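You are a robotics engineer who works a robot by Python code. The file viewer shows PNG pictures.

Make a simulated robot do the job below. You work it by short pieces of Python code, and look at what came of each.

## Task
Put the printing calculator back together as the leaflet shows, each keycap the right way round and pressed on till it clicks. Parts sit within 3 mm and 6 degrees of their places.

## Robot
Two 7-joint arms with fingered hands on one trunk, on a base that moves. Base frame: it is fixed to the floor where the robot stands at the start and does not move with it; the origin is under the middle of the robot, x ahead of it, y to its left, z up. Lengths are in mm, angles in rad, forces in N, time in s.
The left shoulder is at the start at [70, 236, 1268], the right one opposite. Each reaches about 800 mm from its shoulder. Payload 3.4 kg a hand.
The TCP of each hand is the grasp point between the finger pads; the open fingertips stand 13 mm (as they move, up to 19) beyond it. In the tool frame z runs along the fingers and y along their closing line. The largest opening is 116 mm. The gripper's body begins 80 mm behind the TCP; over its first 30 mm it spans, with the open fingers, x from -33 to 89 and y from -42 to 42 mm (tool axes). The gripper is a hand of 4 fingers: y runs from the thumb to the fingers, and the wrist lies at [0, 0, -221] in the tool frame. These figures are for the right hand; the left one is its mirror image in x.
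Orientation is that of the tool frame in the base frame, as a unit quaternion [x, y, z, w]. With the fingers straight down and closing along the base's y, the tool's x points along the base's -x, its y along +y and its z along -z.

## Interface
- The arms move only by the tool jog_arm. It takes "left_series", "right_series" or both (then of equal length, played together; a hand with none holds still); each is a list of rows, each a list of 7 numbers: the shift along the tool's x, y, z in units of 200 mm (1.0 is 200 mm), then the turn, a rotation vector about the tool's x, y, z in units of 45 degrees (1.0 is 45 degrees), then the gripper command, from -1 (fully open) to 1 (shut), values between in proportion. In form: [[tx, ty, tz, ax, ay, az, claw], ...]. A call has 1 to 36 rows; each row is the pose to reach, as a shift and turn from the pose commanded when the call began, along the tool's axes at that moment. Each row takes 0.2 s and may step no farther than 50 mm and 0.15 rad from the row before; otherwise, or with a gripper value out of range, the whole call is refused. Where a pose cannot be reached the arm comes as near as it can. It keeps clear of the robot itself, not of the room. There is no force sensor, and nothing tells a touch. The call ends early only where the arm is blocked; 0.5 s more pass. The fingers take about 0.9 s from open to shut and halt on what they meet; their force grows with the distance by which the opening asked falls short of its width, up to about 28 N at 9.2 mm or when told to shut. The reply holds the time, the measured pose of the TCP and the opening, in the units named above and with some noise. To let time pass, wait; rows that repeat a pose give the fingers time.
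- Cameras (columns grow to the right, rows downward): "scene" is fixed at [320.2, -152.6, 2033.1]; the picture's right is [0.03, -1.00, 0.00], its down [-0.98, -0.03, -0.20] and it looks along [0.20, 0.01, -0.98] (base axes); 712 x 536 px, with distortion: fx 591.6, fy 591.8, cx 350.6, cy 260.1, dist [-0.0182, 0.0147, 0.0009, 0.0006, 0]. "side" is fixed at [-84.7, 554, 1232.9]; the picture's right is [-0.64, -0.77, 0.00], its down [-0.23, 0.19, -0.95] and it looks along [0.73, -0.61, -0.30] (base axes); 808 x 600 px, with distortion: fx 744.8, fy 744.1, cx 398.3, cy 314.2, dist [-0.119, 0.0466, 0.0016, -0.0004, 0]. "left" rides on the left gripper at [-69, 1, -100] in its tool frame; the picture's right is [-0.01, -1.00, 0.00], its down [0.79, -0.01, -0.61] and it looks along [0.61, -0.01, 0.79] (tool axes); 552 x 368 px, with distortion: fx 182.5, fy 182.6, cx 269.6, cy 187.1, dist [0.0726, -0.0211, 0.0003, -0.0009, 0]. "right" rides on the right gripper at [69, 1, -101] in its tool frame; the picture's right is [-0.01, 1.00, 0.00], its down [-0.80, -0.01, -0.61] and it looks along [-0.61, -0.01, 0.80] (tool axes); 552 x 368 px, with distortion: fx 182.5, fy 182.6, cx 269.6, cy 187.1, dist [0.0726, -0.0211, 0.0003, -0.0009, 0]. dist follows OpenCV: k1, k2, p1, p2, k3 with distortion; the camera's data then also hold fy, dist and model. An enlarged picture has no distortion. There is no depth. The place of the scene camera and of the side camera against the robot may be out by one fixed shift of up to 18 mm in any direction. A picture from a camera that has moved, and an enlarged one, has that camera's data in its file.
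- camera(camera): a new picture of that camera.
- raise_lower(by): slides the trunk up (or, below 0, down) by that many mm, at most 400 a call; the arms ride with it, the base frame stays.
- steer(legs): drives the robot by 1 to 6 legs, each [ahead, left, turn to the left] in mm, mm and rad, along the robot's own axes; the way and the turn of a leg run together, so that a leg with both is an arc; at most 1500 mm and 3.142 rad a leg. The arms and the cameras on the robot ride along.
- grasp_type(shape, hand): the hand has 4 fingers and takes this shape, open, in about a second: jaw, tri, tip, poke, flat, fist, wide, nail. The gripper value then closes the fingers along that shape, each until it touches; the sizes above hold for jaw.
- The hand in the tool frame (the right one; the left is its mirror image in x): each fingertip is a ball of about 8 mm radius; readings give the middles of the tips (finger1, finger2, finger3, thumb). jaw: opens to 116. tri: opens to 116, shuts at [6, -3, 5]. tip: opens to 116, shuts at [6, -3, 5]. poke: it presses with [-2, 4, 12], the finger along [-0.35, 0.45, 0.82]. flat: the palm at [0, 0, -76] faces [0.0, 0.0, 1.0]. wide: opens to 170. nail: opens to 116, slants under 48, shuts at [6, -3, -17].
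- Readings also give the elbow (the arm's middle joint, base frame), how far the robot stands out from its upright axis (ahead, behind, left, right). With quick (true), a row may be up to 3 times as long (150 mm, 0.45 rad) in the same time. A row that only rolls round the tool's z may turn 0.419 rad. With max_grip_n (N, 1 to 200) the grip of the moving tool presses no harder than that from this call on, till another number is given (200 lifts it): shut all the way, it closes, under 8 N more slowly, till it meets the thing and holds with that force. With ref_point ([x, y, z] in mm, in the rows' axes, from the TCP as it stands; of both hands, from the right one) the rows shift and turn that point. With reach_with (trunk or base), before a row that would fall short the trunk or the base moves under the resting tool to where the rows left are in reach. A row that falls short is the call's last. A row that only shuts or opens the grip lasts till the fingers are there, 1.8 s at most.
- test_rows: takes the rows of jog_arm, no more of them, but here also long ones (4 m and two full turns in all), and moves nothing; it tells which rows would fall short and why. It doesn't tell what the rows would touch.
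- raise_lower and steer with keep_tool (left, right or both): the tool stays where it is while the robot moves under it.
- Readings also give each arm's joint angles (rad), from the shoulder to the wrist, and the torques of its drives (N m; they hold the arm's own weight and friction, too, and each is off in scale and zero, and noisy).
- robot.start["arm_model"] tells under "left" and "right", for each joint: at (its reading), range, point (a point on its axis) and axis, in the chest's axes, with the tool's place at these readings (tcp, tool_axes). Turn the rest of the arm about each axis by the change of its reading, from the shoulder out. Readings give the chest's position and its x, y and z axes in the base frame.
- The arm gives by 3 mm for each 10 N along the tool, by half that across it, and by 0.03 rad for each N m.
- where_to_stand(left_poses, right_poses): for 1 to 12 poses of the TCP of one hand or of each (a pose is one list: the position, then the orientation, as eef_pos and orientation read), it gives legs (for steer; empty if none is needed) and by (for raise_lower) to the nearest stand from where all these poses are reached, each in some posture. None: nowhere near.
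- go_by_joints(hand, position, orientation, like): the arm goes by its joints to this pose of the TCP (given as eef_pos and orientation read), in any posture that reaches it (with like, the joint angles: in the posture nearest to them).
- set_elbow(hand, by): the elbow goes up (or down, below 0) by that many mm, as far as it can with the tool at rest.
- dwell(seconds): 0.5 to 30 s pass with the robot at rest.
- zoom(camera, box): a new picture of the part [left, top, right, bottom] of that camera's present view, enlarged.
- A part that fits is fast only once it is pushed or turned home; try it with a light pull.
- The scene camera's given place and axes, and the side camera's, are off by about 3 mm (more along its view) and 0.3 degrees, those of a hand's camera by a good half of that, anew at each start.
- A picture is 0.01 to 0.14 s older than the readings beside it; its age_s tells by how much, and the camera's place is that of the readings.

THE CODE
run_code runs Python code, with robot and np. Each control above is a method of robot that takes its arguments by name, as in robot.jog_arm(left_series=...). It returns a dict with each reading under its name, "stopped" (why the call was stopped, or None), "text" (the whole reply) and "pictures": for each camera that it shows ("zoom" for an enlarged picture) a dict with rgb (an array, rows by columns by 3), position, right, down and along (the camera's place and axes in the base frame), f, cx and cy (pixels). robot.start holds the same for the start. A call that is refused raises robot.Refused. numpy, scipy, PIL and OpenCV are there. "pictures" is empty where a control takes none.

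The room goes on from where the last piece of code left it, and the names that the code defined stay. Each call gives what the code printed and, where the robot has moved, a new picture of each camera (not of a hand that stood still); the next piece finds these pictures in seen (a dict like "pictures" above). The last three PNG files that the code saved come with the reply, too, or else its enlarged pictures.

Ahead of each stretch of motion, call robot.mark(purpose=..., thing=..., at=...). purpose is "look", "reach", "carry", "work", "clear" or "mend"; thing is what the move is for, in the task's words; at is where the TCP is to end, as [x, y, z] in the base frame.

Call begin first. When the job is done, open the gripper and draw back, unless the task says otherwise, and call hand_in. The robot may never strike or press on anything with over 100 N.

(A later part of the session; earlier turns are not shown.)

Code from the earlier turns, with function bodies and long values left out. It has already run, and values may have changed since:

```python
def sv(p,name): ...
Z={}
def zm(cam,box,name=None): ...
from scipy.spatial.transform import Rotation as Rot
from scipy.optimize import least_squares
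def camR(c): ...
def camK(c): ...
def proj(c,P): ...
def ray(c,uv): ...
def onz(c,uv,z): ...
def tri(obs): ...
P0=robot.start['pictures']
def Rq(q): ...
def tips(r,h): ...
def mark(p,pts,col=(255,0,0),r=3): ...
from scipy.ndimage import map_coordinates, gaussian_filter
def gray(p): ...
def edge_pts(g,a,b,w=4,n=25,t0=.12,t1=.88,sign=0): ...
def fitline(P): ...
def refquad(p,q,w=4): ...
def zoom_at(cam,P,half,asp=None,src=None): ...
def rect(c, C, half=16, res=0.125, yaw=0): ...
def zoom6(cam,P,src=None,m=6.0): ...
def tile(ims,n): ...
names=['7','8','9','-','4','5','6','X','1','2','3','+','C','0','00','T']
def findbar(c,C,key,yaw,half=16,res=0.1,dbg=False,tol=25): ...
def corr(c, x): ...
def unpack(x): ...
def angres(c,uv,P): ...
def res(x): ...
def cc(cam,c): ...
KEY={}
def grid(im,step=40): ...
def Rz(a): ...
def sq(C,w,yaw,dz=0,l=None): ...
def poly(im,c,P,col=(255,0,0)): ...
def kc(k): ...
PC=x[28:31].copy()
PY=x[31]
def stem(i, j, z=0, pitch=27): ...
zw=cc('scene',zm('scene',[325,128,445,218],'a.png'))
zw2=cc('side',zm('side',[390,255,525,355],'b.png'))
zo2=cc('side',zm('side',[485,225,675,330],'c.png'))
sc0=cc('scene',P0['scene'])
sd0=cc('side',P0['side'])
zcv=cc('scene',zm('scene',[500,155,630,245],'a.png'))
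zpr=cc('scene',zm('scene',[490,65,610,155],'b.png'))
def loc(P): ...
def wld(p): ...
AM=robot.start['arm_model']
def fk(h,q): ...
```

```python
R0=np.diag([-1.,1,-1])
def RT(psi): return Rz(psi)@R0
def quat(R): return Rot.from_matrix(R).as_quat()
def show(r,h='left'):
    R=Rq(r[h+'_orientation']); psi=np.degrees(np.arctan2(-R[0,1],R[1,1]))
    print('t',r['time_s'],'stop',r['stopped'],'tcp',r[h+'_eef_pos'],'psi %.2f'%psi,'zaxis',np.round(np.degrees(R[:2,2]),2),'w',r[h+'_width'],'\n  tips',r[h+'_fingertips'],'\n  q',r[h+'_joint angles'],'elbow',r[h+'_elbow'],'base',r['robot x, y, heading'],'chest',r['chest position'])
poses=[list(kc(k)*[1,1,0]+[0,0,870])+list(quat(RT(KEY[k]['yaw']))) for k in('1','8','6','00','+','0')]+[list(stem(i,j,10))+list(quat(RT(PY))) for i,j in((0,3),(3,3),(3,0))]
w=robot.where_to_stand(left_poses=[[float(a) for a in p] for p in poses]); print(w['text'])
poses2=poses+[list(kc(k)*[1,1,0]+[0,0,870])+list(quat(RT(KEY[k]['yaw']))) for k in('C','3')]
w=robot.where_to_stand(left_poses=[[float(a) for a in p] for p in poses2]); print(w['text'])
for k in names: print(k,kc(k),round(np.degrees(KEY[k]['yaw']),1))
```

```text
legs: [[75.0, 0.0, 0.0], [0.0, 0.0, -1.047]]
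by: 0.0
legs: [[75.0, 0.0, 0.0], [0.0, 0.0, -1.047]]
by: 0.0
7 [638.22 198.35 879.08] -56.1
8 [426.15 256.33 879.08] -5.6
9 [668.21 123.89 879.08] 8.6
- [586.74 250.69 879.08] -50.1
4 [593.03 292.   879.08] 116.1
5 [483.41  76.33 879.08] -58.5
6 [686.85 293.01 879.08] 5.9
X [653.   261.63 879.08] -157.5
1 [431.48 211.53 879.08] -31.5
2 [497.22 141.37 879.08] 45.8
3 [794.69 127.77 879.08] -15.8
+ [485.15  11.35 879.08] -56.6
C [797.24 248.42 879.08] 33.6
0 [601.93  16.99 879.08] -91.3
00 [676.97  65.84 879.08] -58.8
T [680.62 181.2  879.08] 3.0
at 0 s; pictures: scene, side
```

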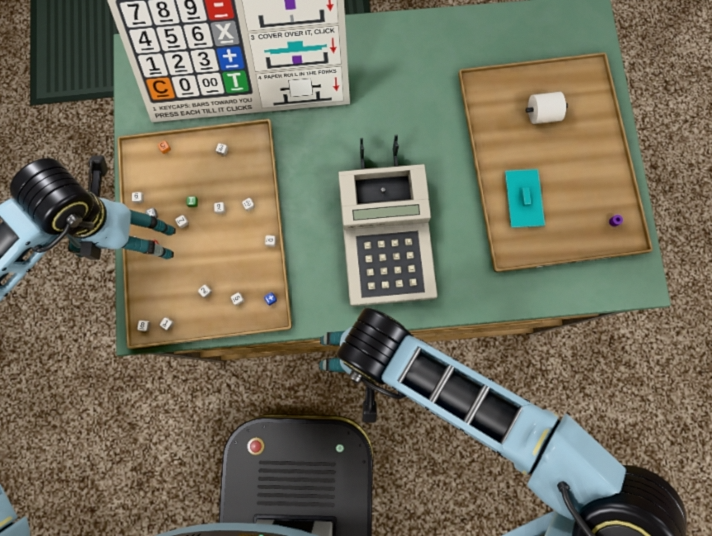

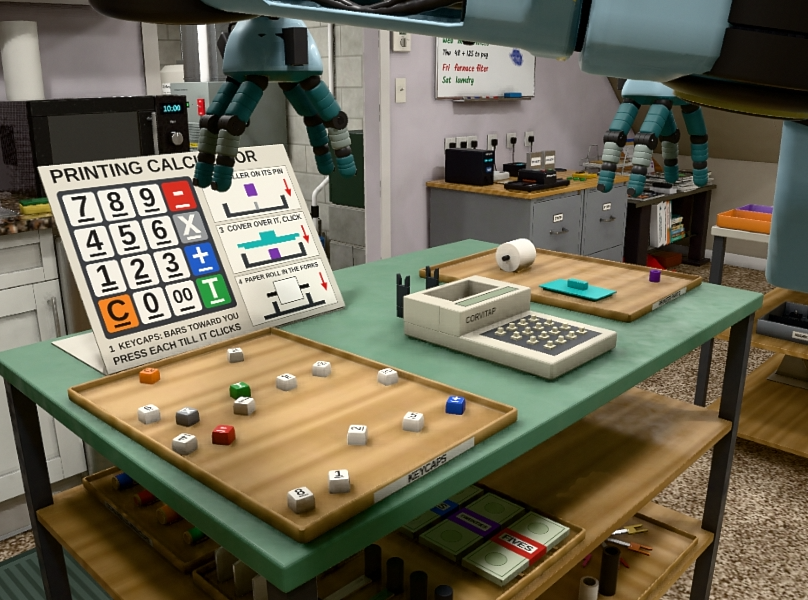

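```python
from scipy.spatial.transform import Slerp
CMD={'left':dict(p=np.array([532.1,200.1,1148.9]),R=RT(0.0),g=-1.0),'right':dict(p=np.array([371.7,-175.1,1126.1]),R=RT(0.0),g=-1.0)}
LOG=[]
def gw(w): return float(np.clip(1-w/58,-1,1))
def mkrows(h,poses):
    c=CMD[h]; rows=[]
    for p,R,g in poses:
        t=c['R'].T@(np.array(p)-c['p'])/200; a=Rot.from_matrix(c['R'].T@R).as_rotvec()/(np.pi/4)
        rows.append([float(v) for v in (*t,*a,g)])
    return rows
def play(h,poses,**kw):
    global LAST
    r=robot.jog_arm(**{h+'_series':mkrows(h,poses)},**kw)
    if r['stopped']: print('STOPPED',r['stopped'])
    CMD[h]=dict(p=np.array(poses[-1][0],float),R=poses[-1][1],g=poses[-1][2]); LAST=r; LOG.append((h,dict(CMD[h]),{k:v for k,v in r.items() if k!='pictures'}))
    return r
def psi_of(R): return np.arctan2(-R[0,1],R[1,1])
def sstep(t): t=np.clip(t,0,1); return t*t*(3-2*t)
def path(h,p1,psi1,g1,up=0,down=0,vmax=44,wmax=0.135,dpsi=None,gwin=(0.1,0.7),twin=(0.05,0.95),tilt=None):
    """one flowing arc: leaves upward (up), arrives from above (down); turns and sets the grip on the way"""
    c=CMD[h]; p0=c['p']; p1=np.array(p1,float); ps0=psi_of(c['R'])
    if dpsi is None: dpsi=(psi1-ps0+np.pi)%(2*np.pi)-np.pi
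    E0=Rot.from_matrix(RT(ps0).T@c['R']).as_rotvec(); E1=np.zeros(3) if tilt is None else np.array(tilt)
    t=np.linspace(0,1,801)[:,None]; ez=np.array([0,0,1.])
    if up or down:
        B=[p0,p0+ez*up*.6,p0+ez*up,p1+ez*down,p1+ez*down*.6,p1]
        from math import comb
        P=sum(comb(5,i)*(1-t)**(5-i)*t**i*B[i] for i in range(6))
    else: P=p0+(p1-p0)*t
    s=np.r_[0,np.cumsum(np.linalg.norm(np.diff(P,axis=0),axis=1))]; u=s/s[-1] if s[-1]>1e-6 else t[:,0]
    f=np.clip((u-twin[0])/(twin[1]-twin[0]),0,1)
    ang=np.hypot(dpsi,np.linalg.norm(E1-E0))
    cost=np.r_[0,np.cumsum(np.maximum(np.diff(s)/vmax,np.diff(f)*ang/wmax))]+t[:,0]*1e-6
    ramp=min(2.0,np.sqrt(cost[-1])*1.2); n=max(2,int(np.ceil(cost[-1]+ramp)))
    tt=np.linspace(0,n,400); v=np.minimum(1,np.minimum(tt,n-tt)/max(ramp,1e-3)); S=np.r_[0,np.cumsum((v[1:]+v[:-1])/2)]; S*=cost[-1]/S[-1]
    out=[]
    for i in range(1,n+1):
        ci=np.interp(i,tt,S); j=np.interp(ci,cost,np.arange(len(cost)))
        pi=np.array([np.interp(j,np.arange(len(cost)),P[:,a]) for a in range(3)]); fi=np.interp(j,np.arange(len(cost)),f); ui=np.interp(j,np.arange(len(cost)),u)
        gi=c['g']+(g1-c['g'])*np.clip((ui-gwin[0])/(gwin[1]-gwin[0]),0,1)
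        out.append((pi,RT(ps0+dpsi*fi)@Rot.from_rotvec(E0+(E1-E0)*fi).as_matrix(),float(gi)))
    return out
def camoff(r,h='left'):
    c=r['pictures'][h]; R=Rq(r[h+'_orientation']); return R.T@(c['position']-np.array(r[h+'_eef_pos'])), R.T@c['along']*100, R.T@c['right']*100
tgt=kc('-')*[1,1,0]+[0,0,975]
robot.mark(purpose='reach',thing='keycap -',at=[float(a) for a in tgt])
r=robot.grasp_type(shape='nail',hand='left'); show(r)
ps=path('left',tgt,KEY['-']['yaw'],gw(32)); print(len(ps))
print(robot.test_rows(left_series=mkrows('left',ps))['text'])
r=play('left',ps); show(r); print(camoff(r),camoff(robot.start)); print(tgt)
```

```text
t 0.9 stop None tcp [532.5, 200.0, 1149.0] psi -0.00 zaxis [0. 0.] w 115.8 
  tips [[-18.4, 66.4, 4.8], [18.5, 66.4, 5.1], [19.6, -65.7, 4.9], [-19.3, -65.1, 5.7]] 
  q [1.723, 0.681, -1.47, 1.435, -1.477, 1.782, -0.799] elbow [295.9, 384.1, 1309.0] base [-0.8, 1.4, -0.0] chest [3.2, -1.0, 1267.2]
9
every row is in reach
left fingertips at the last pose, as now bent (base frame): [[648.0, 279.0, 970.0], [624.0, 308.0, 970.0], [523.0, 223.0, 971.0], [547.0, 194.0, 971.0]]
t 3.9 stop None tcp [587.3, 250.8, 974.8] psi -50.05 zaxis [-0.06  0.15] w 32.4 
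  tips [[-18.4, 24.2, -17.0], [19.3, 23.8, -17.3], [19.2, -24.1, -16.6], [-18.8, -24.4, -17.4]] 
  q [1.435, 0.623, -1.573, 1.129, -1.641, 1.449, -1.934] elbow [307.8, 373.9, 1235.8] base [-0.8, 1.4, -0.0] chest [3.4, -1.0, 1267.2]
Traceback (most recent call last):
  File "code18", line 51, in <module>
    r=play('left',ps); show(r); print(camoff(r),camoff(robot.start)); print(tgt)
                                      ~~~~~~^^^
  File "code18", line 45, in camoff
    c=r['pictures'][h]; R=Rq(r[h+'_orientation']); return R.T@(c['position']-np.array(r[h+'_eef_pos'])), R.T@c['along']*100, R.T@c['right']*100
      ~~~~~~~~~~~~~^^^
KeyError: 'left'
at 4 s; pictures: scene, left, side
```

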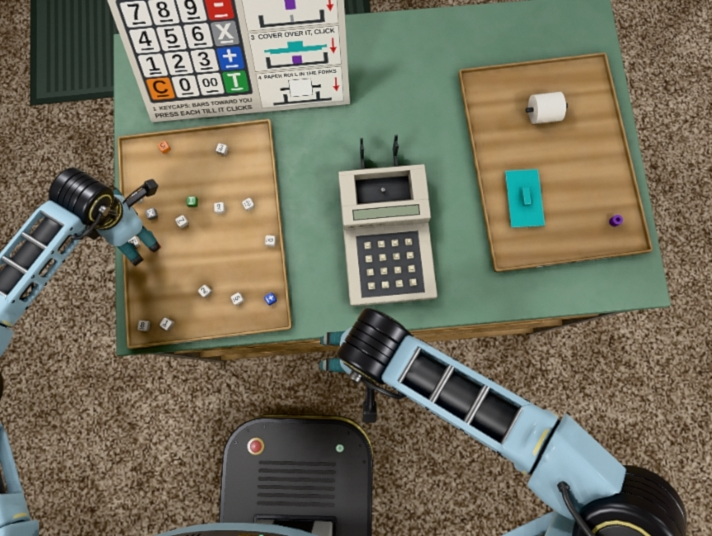

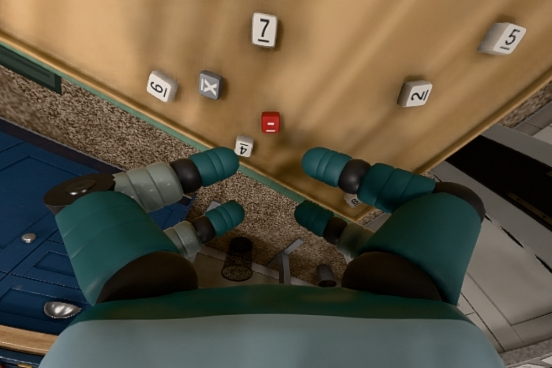

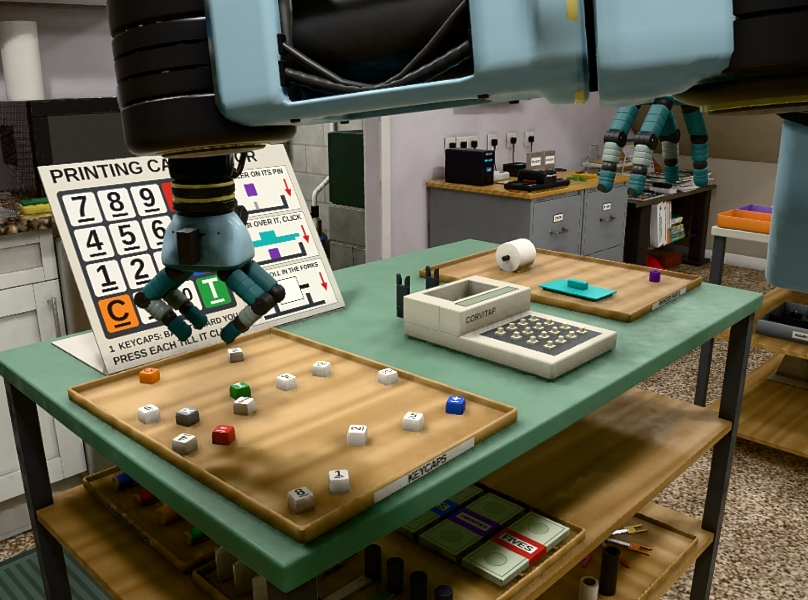

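```python
r=LAST
def camoff(c,r,h='left'):
    R=Rq(r[h+'_orientation']); return R.T@(c['position']-np.array(r[h+'_eef_pos'])), R.T@c['along']*100, R.T@c['right']*100
print(camoff(seen['left'],r),camoff(P0['left'],robot.start))
tl2=tips(r,'left'); print(tl2)
p=cc('side',zm('side',[140,270,275,370])); pf1=p; sv(mark(p,proj(p,tl2)),'a.png')
p=cc('left',zm('left',[180,105,365,245])); pf2=p; sv(mark(p,proj(p,tl2)),'b.png')
p=cc('scene',zm('scene',[90,195,210,285])); pf3=p; sv(mark(p,proj(p,tl2)),'c.png')
```

```text
(array([ -67.86,   -0.48, -101.18]), array([60.66, -0.34, 79.5 ]), array([  -0.75, -100.  ,    0.15])) (array([ -69.6,   -0.3, -101.9]), array([60.97, -0.47, 79.27]), array([ -0.96, -99.99,   0.15]))
[[617.68 252.19 991.77]
 [593.17 280.83 992.17]
 [556.51 250.   991.43]
 [580.68 220.67 992.13]]
at 4 s; pictures: a.png, b.png, c.png
```

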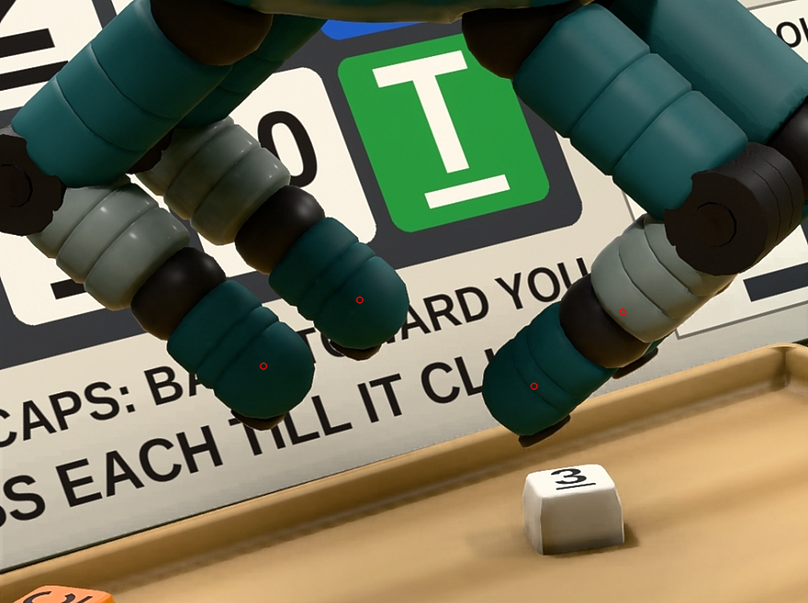

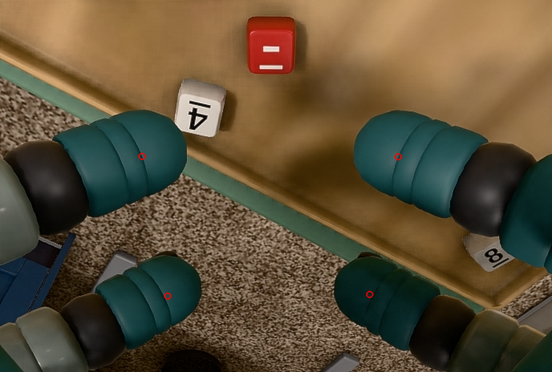

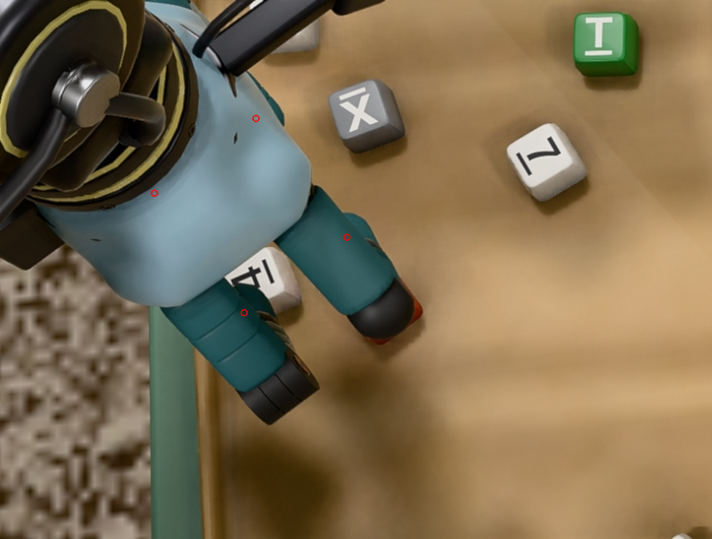

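```python
robot.mark(purpose='reach',thing='keycap -',at=[float(a) for a in CMD['left']['p']])
r=robot.steer(legs=[[70,17,-0.92]],keep_tool='left'); LAST=r
print(r['text'])
print('rim',tri([(sc0,(290,327)),(sd0,(516,408))]),tri([(sc0,(128,346)),(sd0,(303,533))]),tri([(sc0,(270,120.5)),(sd0,(273,329))]))
```

```text
time_s: 11.7
left_eef_pos: [582.3, 255.8, 975.6]
left_orientation: [0.421, 0.907, -0.002, 0.002]
left_width: 32.4
left_shape: nail
left_fingertips: [[-18.4, 24.2, -17.0], [19.3, 23.8, -17.3], [19.2, -24.1, -16.6], [-18.8, -24.4, -17.4]]
left_joint angles: [1.33, 2.529, -1.775, 2.066, -1.552, 1.173, -2.016]
left_joint torques: [-4.89, 1.07, 7.85, 0.78, 0.05, 0.12, -0.05]
left_elbow: [314.6, 345.8, 1310.6]
right_eef_pos: [156.4, -416.1, 1127.4]
right_orientation: [0.44, 0.898, -0.001, 0.0]
right_width: 116.1
right_shape: jaw
right_fingertips: [[18.9, 66.3, 5.5], [-18.6, 66.4, 4.7], [-19.0, -66.9, 4.7], [19.0, -66.2, 4.8]]
right_joint angles: [-0.574, 2.358, 0.773, 2.19, -1.016, 1.237, 2.608]
right_joint torques: [7.95, 2.54, 4.22, -3.15, 0.02, 0.0, -0.01]
right_elbow: [-132.4, -426.0, 1434.8]
trunk travel left (down, up): [-776.0, 164.0]
robot x, y, heading: [69.3, -14.9, -0.913]
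stands out: [419.0, 263.0, 649.0, 488.0]
chest position: [68.7, -14.6, 1268.5]
chest axes: [[0.6135, -0.7897, -0.0004], [0.7897, 0.6135, -0.0008], [0.0009, 0.0002, 1.0]]
rim (array([430.49, -30.1 , 874.84]), [0.12, 0.12]) (array([385.52, 282.3 , 870.  ]), [1.71, 1.71]) (array([860.6 ,  30.66, 871.04]), [0.49, 0.49])
at 12 s; pictures: scene, right, left, side
```

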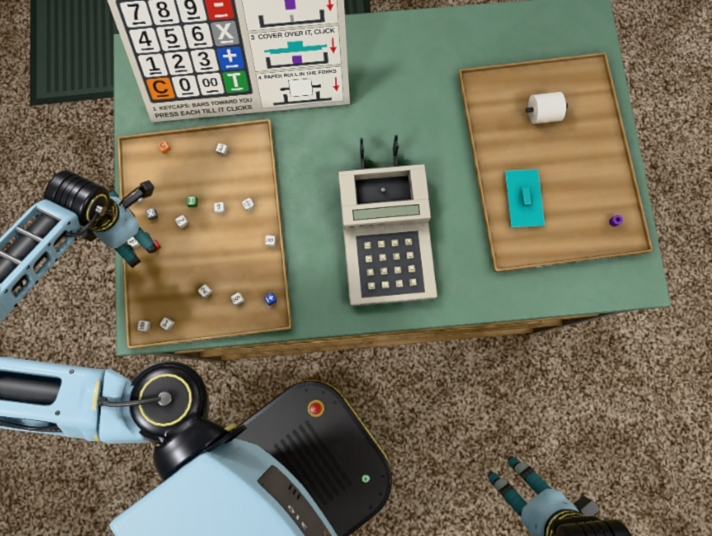

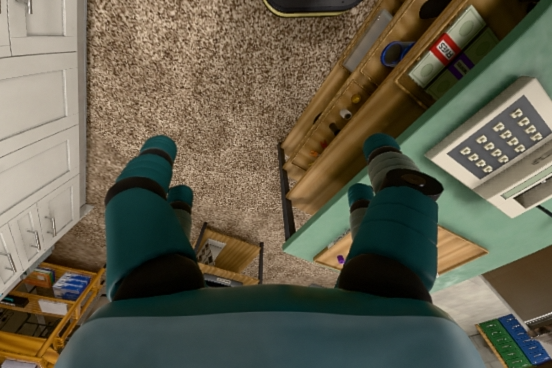

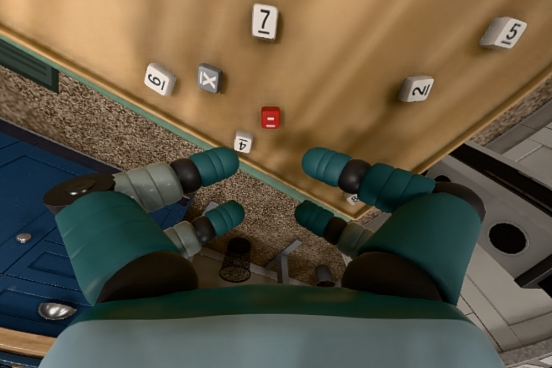

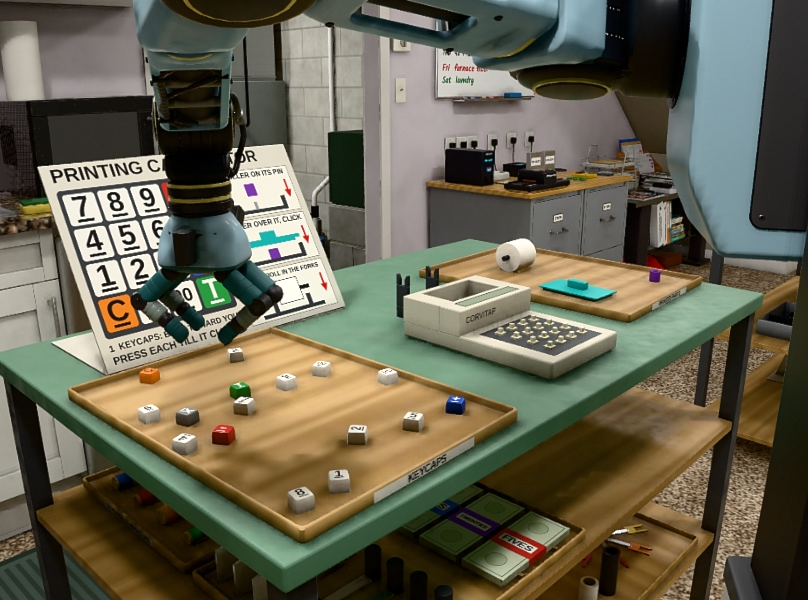

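```python
def setpose(c,pos,R):
    d=dict(c); d['position']=np.array(pos,float); d['right'],d['down'],d['along']=R; return d
def pnp(c0,obs,prior=None):
    """obs: (zoom picture, uv, P); returns corrected position and axes"""
    def f(v):
        d=corr(c0,v); r=[]
        for z,uv,P in obs: r.append(angres(setpose(z,d['position'],camR(d)),uv,P)/0.1)
        r.append(v[:3]/5); r.append(v[3:]/0.02)
        return np.concatenate(r)
    s=least_squares(f,np.zeros(6)); d=corr(c0,s.x)
    return d,np.sqrt(np.mean(s.fun[:-6]**2))*0.1
def keyobs(cam,c0,keys,m=5):
    raw=robot.camera(camera=cam)['pictures'][cam]; obs=[]
    for k in keys:
        z=zoom6(cam,kc(k),c0,m)
        if z is None: continue
        z=setpose(z,c0['position'],camR(c0)); b=findbar(z,kc(k),k,KEY[k]['yaw'])
        if b: obs.append((z,proj(z,b[0])[0],KEY[k]['bar'])); print(k,(b[0]-KEY[k]['bar'])[:2],round(np.degrees(b[1]-KEY[k]['yaw']),1),end='; ')
    print(); return obs
c0=cc('left',robot.camera(camera='left')['pictures']['left'])
obs=keyobs('left',c0,['7','-','4','X','6','2','5'])
d,e=pnp(c0,obs); print(e); print(camoff(d,LAST)); print(camoff(cc('left',P0['left']),robot.start))
tl2=tips(LAST,'left')
p=cc('side',zm('side',[140,270,275,370])); sv(mark(p,proj(p,tl2)),'a.png')
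CMD['left']['p']=np.array(LAST['left_eef_pos']); CMD['left']['R']=Rq(LAST['left_orientation'])
def testpose(p,R,h='left'):
    return robot.test_rows(**{h+'_series':mkrows(h,[(p,R,CMD[h]['g'])])})['text']
for k in ['8','4','6','C','3','5','+','1']:
    y=KEY[k]['yaw']; print(k,testpose(kc(k)*[1,1,0]+[0,0,870]-19*np.array([np.cos(y),np.sin(y),0]),RT(y)).split('\n')[0])
print(testpose(stem(0,3,10)-[19,0,0],RT(PY)))
```

```text
7 [ 0.9 -0.9] -0.1; - [ 1.01 -1.11] 0.1; 4 [ 0.88 -1.13] 0.0; X [ 0.87 -0.94] 0.0; 6 [ 0.76 -0.98] 0.1; 2 [ 1.36 -1.1 ] -0.1; 5 [ 1.54 -0.99] 0.3; 
0.024372503315577092
(array([-67.17,   1.82, -98.28]), array([60.63, -0.51, 79.52]), array([ -0.76, -99.99,  -0.06]))
(array([-67.48,   0.54, -99.13]), array([60.9 , -0.44, 79.32]), array([ -0.75, -99.99,   0.03]))
8 every row is in reach
4 every row is in reach
6 every row is in reach
C every row is in reach
3 every row is in reach
5 every row is in reach
+ every row is in reach
1 every row is in reach
every row is in reach
left fingertips at the last pose, as now bent (base frame): [[601.0, -234.0, 913.0], [564.0, -238.0, 913.0], [569.0, -286.0, 913.0], [607.0, -281.0, 913.0]]
at 12 s; pictures: scene, side, a.png
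```

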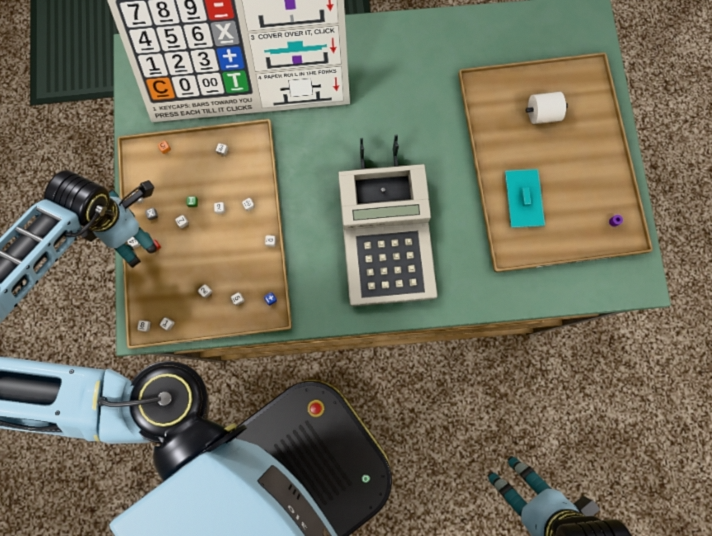

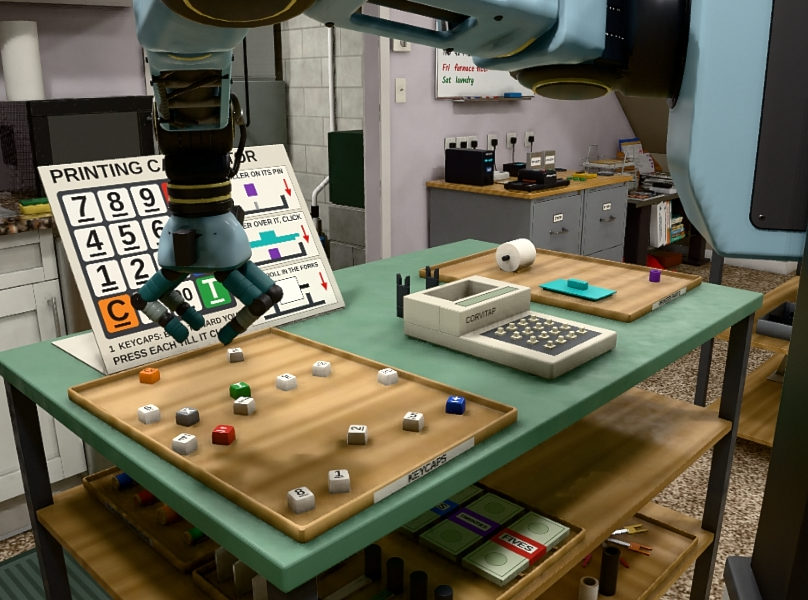

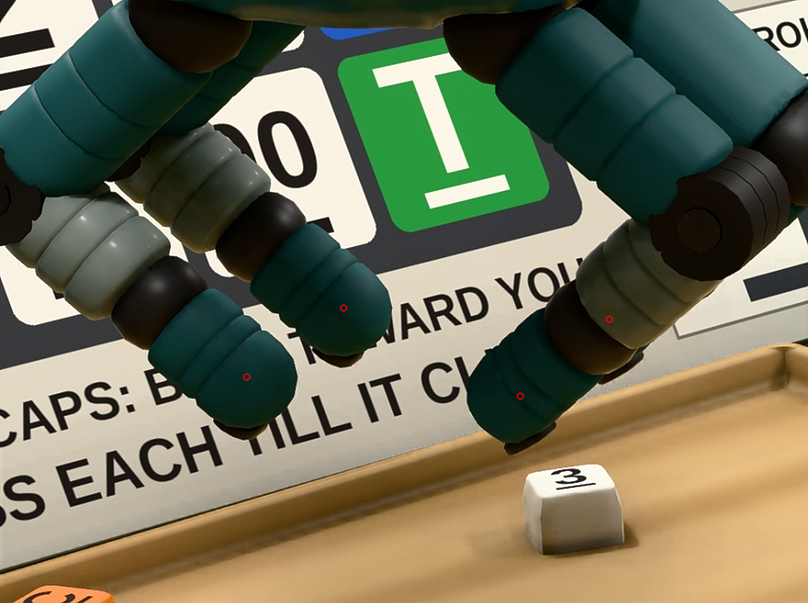

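```python
TAU=np.radians(4); TILT=np.array([0,TAU,0]); RTAU=Rot.from_rotvec(TILT).as_matrix()
GB=np.array([-19.,0,-17])   # middle between the two pinching balls, tool frame
def tcp_for(ball,yaw): 
    R=RT(yaw)@RTAU; return np.array(ball,float)-R@GB
ez=np.array([0,0,1.])
k='-'
tgt=tcp_for(kc(k)+ez*(7.7+12),KEY[k]['yaw'])
robot.mark(purpose='reach',thing='keycap -',at=[float(a) for a in tgt-12*ez])
ps=path('left',tgt,KEY[k]['yaw'],gw(16),tilt=TILT,vmax=35); print(len(ps))
r=play('left',ps); show(r); print(tgt)
tl2=tips(r,'left')
p=cc('side',zoom6('side',kc(k)+10*ez,sd0,8)); pf1=p; sv(mark(p,proj(p,tl2)),'a.png')
c0=cc('left',robot.camera(camera='left')['pictures']['left'])
p=cc('left',zm('left',[195,95,345,205])); pf2=p; sv(mark(p,proj(p,tl2)),'b.png')
```

```text
5
t 14.0 stop None tcp [575.2, 263.7, 882.1] psi -50.21 zaxis [-2.54  3.21] w 16.2 
  tips [[-19.1, 16.3, -17.8], [19.1, 16.1, -18.3], [18.3, -16.5, -16.8], [-19.2, -16.3, -17.2]] 
  q [1.285, 2.311, -2.054, 1.937, -1.67, 0.92, -1.913] elbow [371.5, 339.4, 1302.7] base [69.3, -14.9, -0.911] chest [68.3, -15.5, 1271.1]
[573.84 266.15 883.14]
at 14 s; pictures: scene, left, side, a.png, b.png
```

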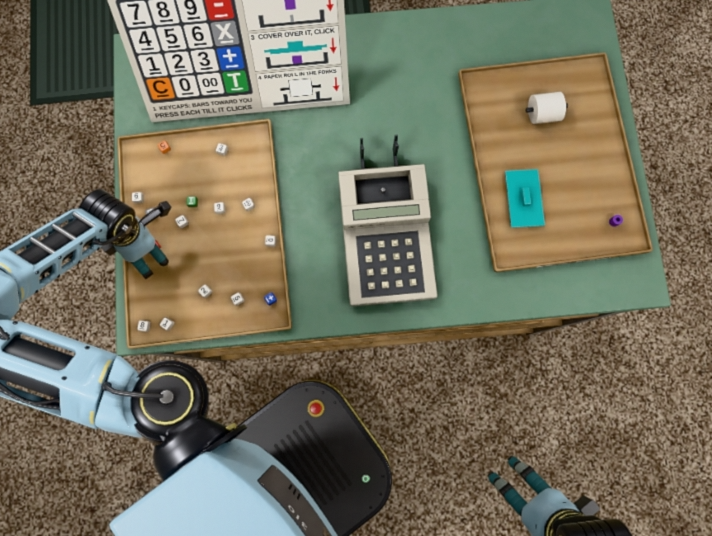

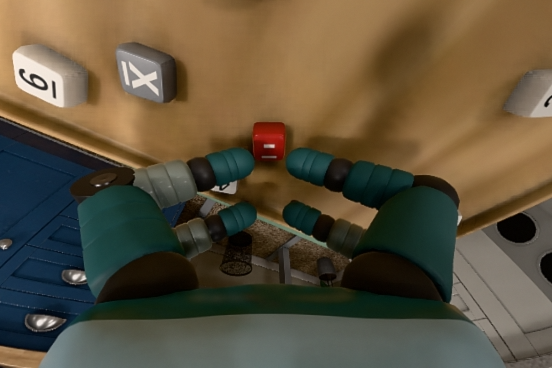

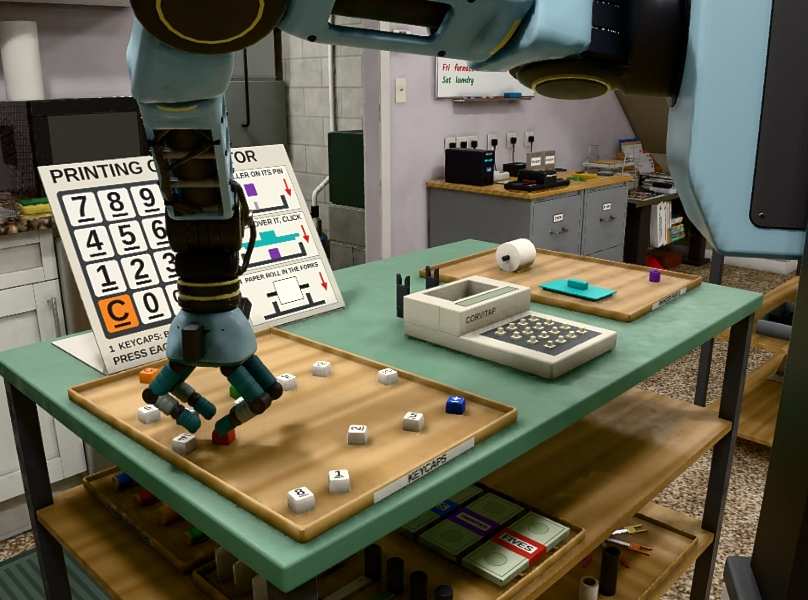

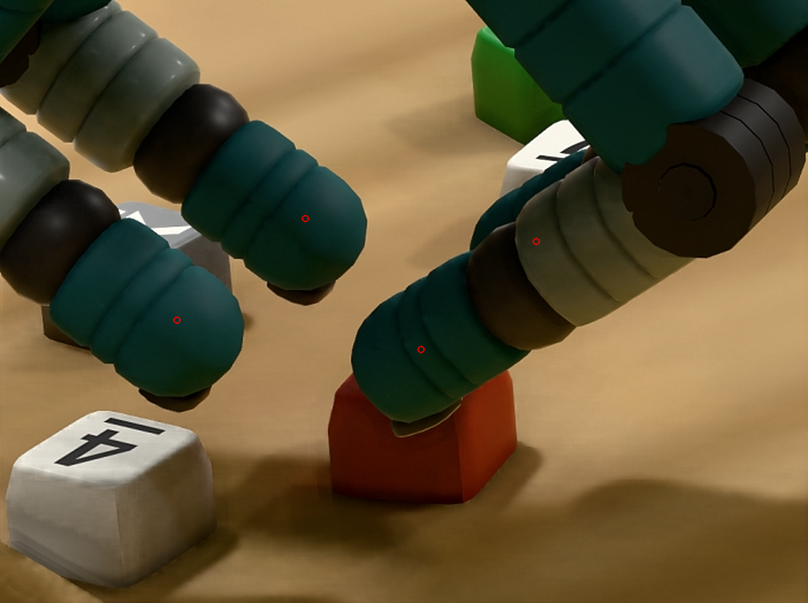

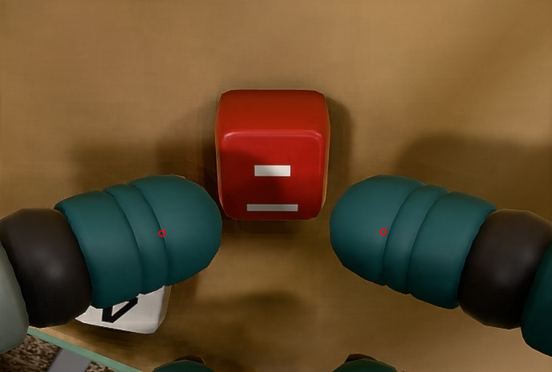

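```python
c0=cc('left',robot.camera(camera='left')['pictures']['left'])
obs=keyobs('left',c0,['-','X','6'],4)
def pnp2(c0,obs,sp=3,sa=0.003):
    def f(v):
        d=corr(c0,v); r=[]
        for z,uv,P in obs: r.append(angres(setpose(z,d['position'],camR(d)),uv,P)/0.07)
        r.append(v[:3]/sp); r.append(v[3:]/sa)
        return np.concatenate(r)
    s=least_squares(f,np.zeros(6)); d=corr(c0,s.x)
    return d,np.sqrt(np.mean(s.fun[:-6]**2))*0.07
d,e=pnp2(c0,obs); print(e,camoff(d,LAST))
def tealmask(p):
    a=gaussian_filter(p['rgb'].astype(float),(0.8,0.8,0)); return (a[...,1]-a[...,0])/(a[...,1]+a[...,0]+12)
def fitball(p,c,rad,a0,a1):
    m=tealmask(p); P=[]
    for a in np.radians(np.linspace(a0,a1,40)):
        s=np.arange(rad*.65,rad*1.35,.25); u=np.array([np.cos(a),np.sin(a)])
        pr=map_coordinates(m,[c[1]+u[1]*s,c[0]+u[0]*s],order=1); i=np.gradient(pr).argmin(); P.append(np.array(c)+u*s[i])
    D=ray(p,P)
    def f(v):
        d0=ray(p,v[:2])[0]; return (np.arccos(D@d0)-v[2])*p['f']
    s=least_squares(f,[c[0],c[1],rad/p['f']],loss='soft_l1',f_scale=.5,x_scale=[1,1,1e-3])
    return s.x[:2],s.x[2],np.array(P),np.std(s.fun)
ph=setpose(pf2,d['position'],camR(d))
b1=fitball(ph,(167,230),55,-95,70); b2=fitball(ph,(385,230),55,110,275); print(b1[0],b1[1],b1[3],b2[0],b2[1],b2[3])
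s1=fitball(pf1,(300,225),66,-70,40); print(s1[0],s1[1],s1[3])
s2=fitball(pf1,(177,328),68,-70,40); s3=fitball(pf1,(420,353),68,130,240)
B1,e1=tri([(ph,b1[0]),(pf1,s1[0])]); print(B1,e1,'radius',np.linalg.norm(B1-ph['position'])*np.sin(b1[1]),np.linalg.norm(B1-pf1['position'])*np.sin(s1[1]))
print(tl2)
sv(mark(mark(ph,np.r_[b1[2],b2[2]],r=1),[b1[0],b2[0]]),'a.png'); sv(mark(mark(pf1,np.r_[s1[2],s2[2],s3[2]],r=1),[s1[0],s2[0],s3[0]]),'b.png')
Rt=Rq(LAST['left_orientation'])
for b in(b1,b2):
    Bb=ph['position']+ray(ph,b[0])[0]*np.linalg.norm(B1-ph['position']); print(Bb,Rt.T@(Bb-ph['position']),(Bb-kc('-'))@Rz(KEY['-']['yaw']))
```

```text
- [ 0.33 -1.1 ] 0.2; X [ 0.02 -1.19] -0.1; 6 [-0.12 -1.41] -0.1; 
0.00743262086073014 (array([-65.11,   0.44, -98.28]), array([60.66, -0.33, 79.5 ]), array([ -0.69, -99.99,   0.11]))
[170.52 227.31] 0.08030564587078026 0.806311044867821 [380.6  227.81] 0.07946457466407822 4.254152602667036
[301.07 227.77] 0.010211378738300187 0.6839957002238731
[599.84 259.12 897.49] [0.42, 0.42] radius 7.65440096420539 8.224394680725858
[[600.71 258.5  898.52]
 [576.19 287.61 901.75]
 [551.58 266.22 900.14]
 [575.7  237.59 897.85]]
[599.62 258.79 897.34] [46.84 15.22 81.72] [ 2.03 15.08 18.26]
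[575.69 238.62 897.33] [ 46.66 -16.08  81.66] [  2.19 -16.22  18.25]
at 14 s; pictures: a.png, b.png
```

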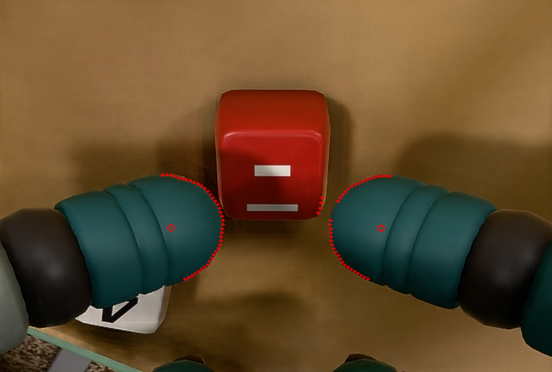

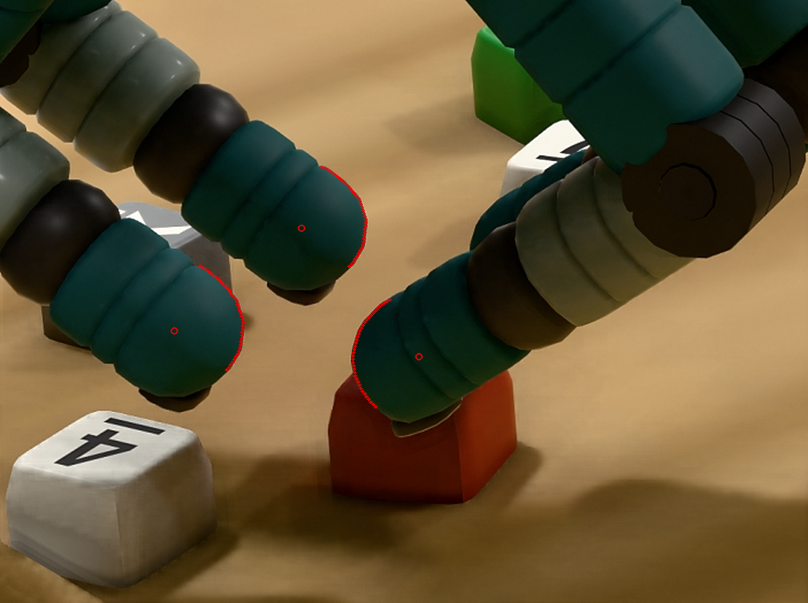

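```python
c=CMD['left']; y=KEY['-']['yaw']
tgt=c['p']+Rz(y)@np.array([-1.9,0.57,-10.1])
robot.mark(purpose='reach',thing='keycap -',at=[float(a) for a in tgt])
ps=[(c['p']+(tgt-c['p'])*[1,1,.5],c['R'],gw(13)),(tgt,c['R'],gw(11)),(tgt,c['R'],gw(11))]
r=play('left',ps); show(r)
p=cc('side',zoom6('side',kc('-')+5*ez,sd0,9)); sv(mark(p,proj(p,tips(r,'left'))),'a.png')
c0=cc('left',robot.camera(camera='left')['pictures']['left'])
obs=keyobs('left',c0,['-','X','6'],4); d,e=pnp2(c0,obs)
BC=np.array([47.0,-0.43,82.0])
print('ball rel key',(d['position']+Rq(r['left_orientation'])@BC-kc('-'))@Rz(y),camoff(d,r))
p=zm('left',[225,125,317,186]); sv(p,'b.png')
```

```text
t 14.9 stop None tcp [572.6, 265.9, 872.3] psi -50.21 zaxis [-2.54  3.21] w 11.5 
  tips [[-18.8, 13.2, -17.9], [18.7, 13.6, -17.1], [19.2, -12.8, -16.9], [-19.2, -13.4, -17.6]] 
  q [1.319, 2.3, -2.1, 1.915, -1.691, 0.906, -1.913] elbow [370.5, 340.1, 1297.5] base [69.3, -14.9, -0.911] chest [69.6, -14.9, 1270.7]
- [-0.33 -1.72] 0.4; X [-0.12 -1.47] -0.1; 6 [-0.23 -1.63] -0.1; 
ball rel key [-0.19  0.11  7.67] (array([-66.46,   1.71, -97.87]), array([60.78, -0.15, 79.4 ]), array([  -0.5 , -100.  ,    0.19]))
at 15 s; pictures: scene, left, side, a.png, b.png
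```

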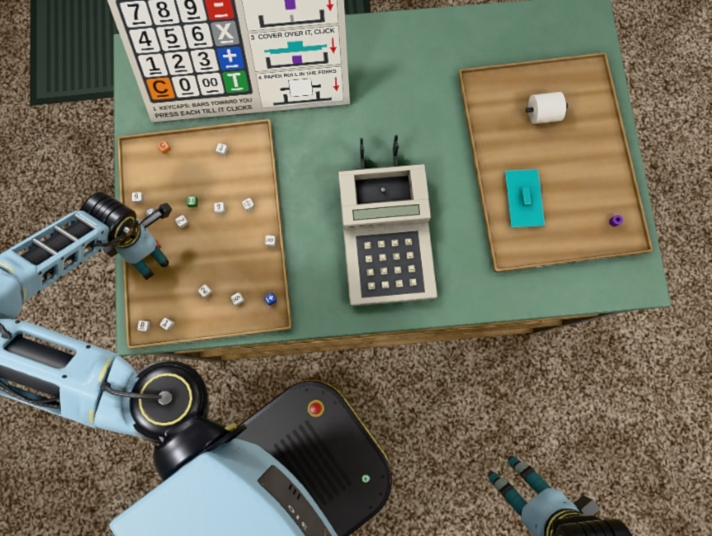

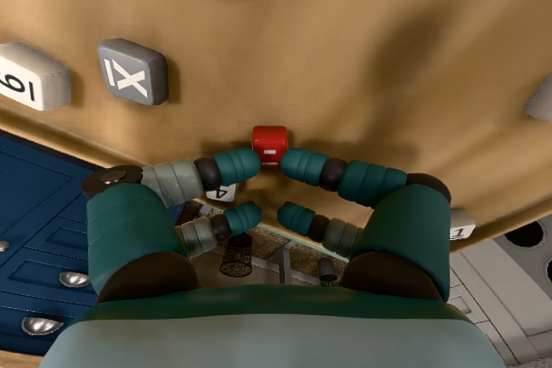

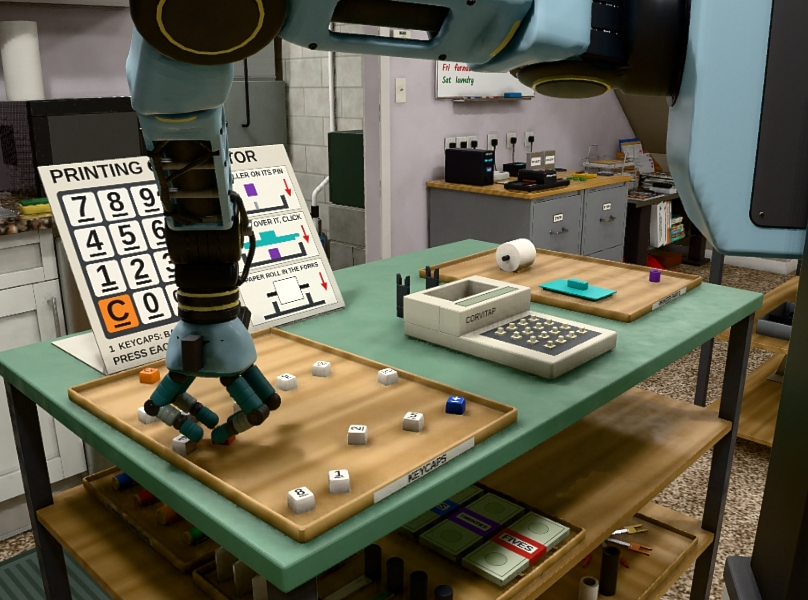

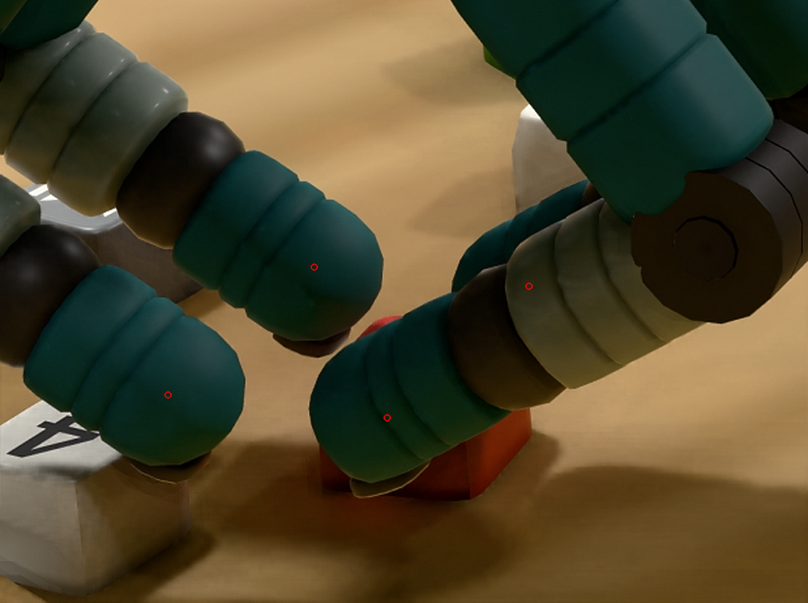

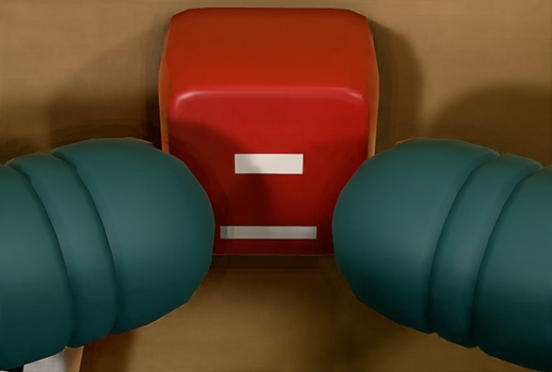

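```python
c=CMD['left']
r=play('left',[(c['p'],c['R'],1.0)],max_grip_n=6); show(r)
p=cc('side',zoom6('side',kc('-')+5*ez,sd0,9)); sv(mark(p,proj(p,tips(r,'left'))),'a.png')
p=zm('left',[225,125,317,186]); sv(p,'b.png')
```

```text
t 15.9 stop None tcp [573.2, 266.0, 872.5] psi -50.21 zaxis [-2.44  3.17] w 3.6 
  tips [[-18.6, 11.6, -17.7], [19.1, 6.1, -18.4], [18.9, -6.7, -18.3], [-19.2, -10.9, -17.1]] 
  q [1.319, 2.3, -2.1, 1.915, -1.689, 0.904, -1.916] elbow [370.1, 337.7, 1297.3] base [69.3, -14.9, -0.911] chest [69.4, -14.9, 1270.6]
at 16 s; pictures: scene, left, side, a.png, b.png
```

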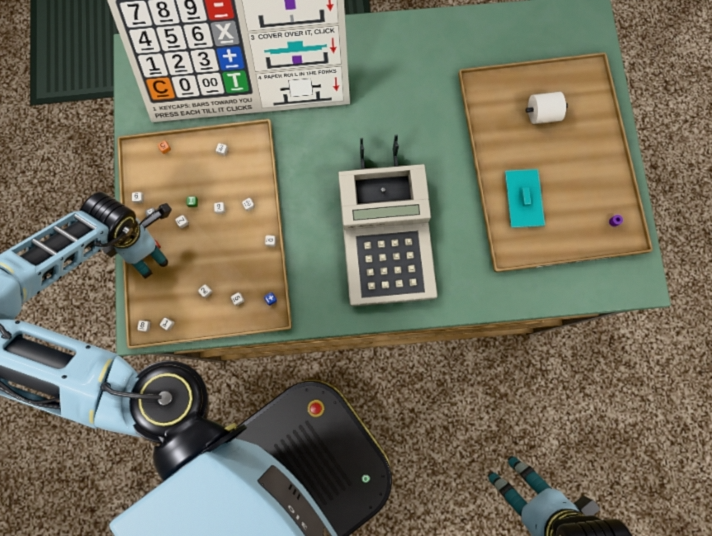

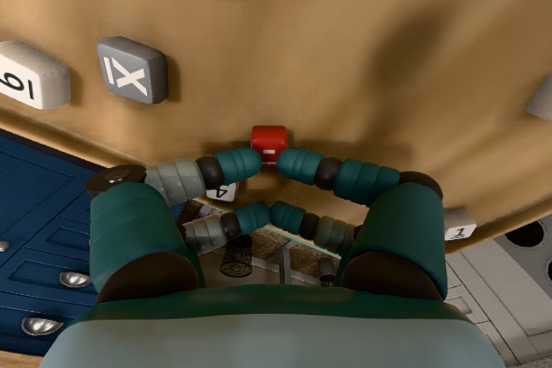

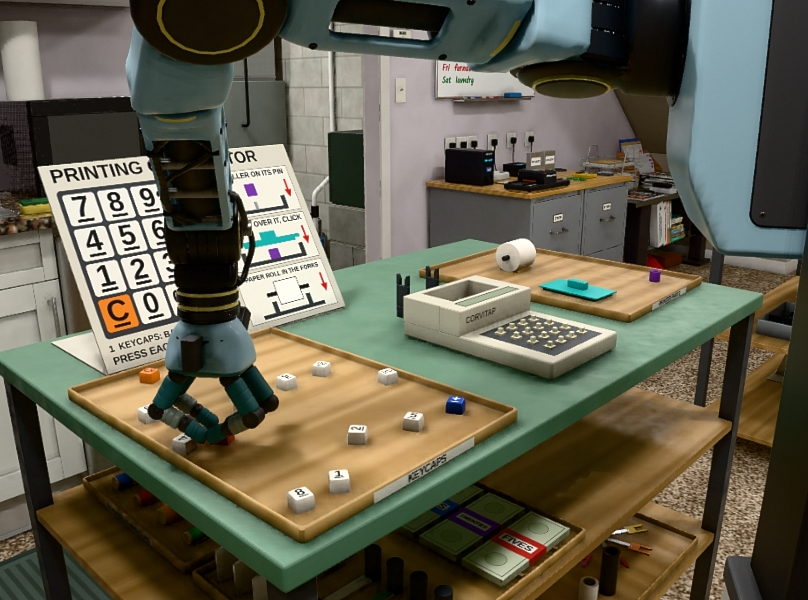

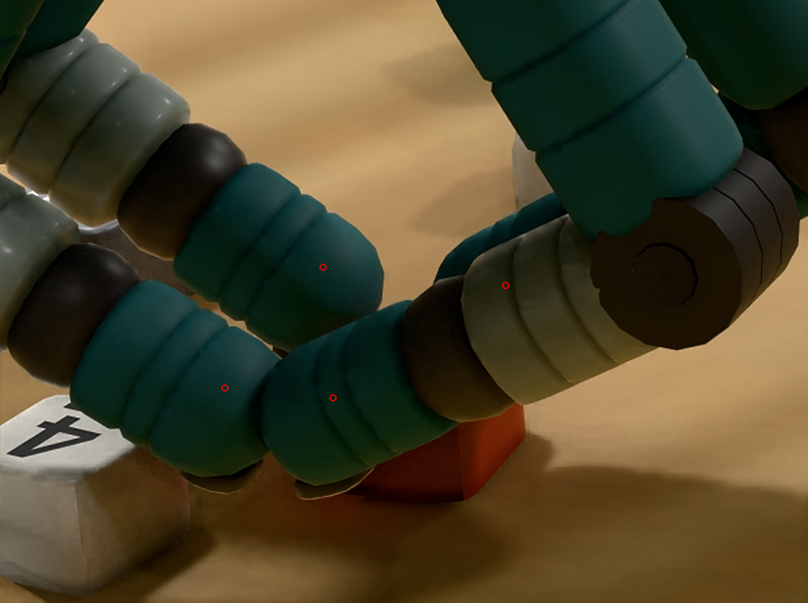

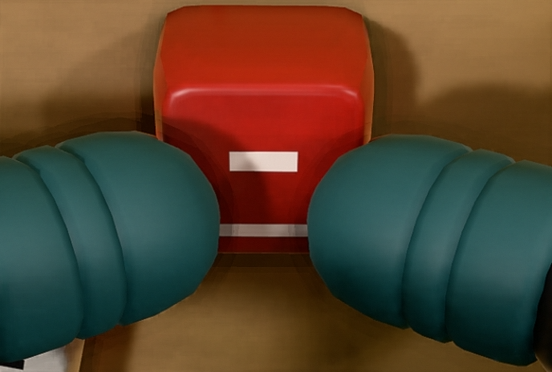

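```python
c=CMD['left']
robot.mark(purpose='carry',thing='keycap -',at=[float(a) for a in tcp_for(stem(0,3,25),PY)])
r=play('left',[(c['p']+ez*h,c['R'],1.0) for h in(4,12,20)]); show(r)
p=cc('side',zoom6('side',kc('-')+20*ez,sd0,9)); sv(mark(p,proj(p,tips(r,'left'))),'a.png')
p=zm('left',[225,125,317,186]); sv(p,'b.png')
```

```text
t 17.1 stop None tcp [575.4, 267.2, 893.5] psi -50.21 zaxis [-2.54  3.21] w 2.6 
  tips [[-18.6, 11.6, -17.7], [19.4, 5.9, -18.3], [18.4, -6.5, -19.1], [-19.2, -10.3, -16.9]] 
  q [1.286, 2.34, -2.026, 1.95, -1.662, 0.949, -1.934] elbow [363.1, 339.5, 1306.4] base [69.3, -14.9, -0.911] chest [69.5, -14.8, 1270.6]
at 17 s; pictures: scene, left, side, a.png, b.png
```

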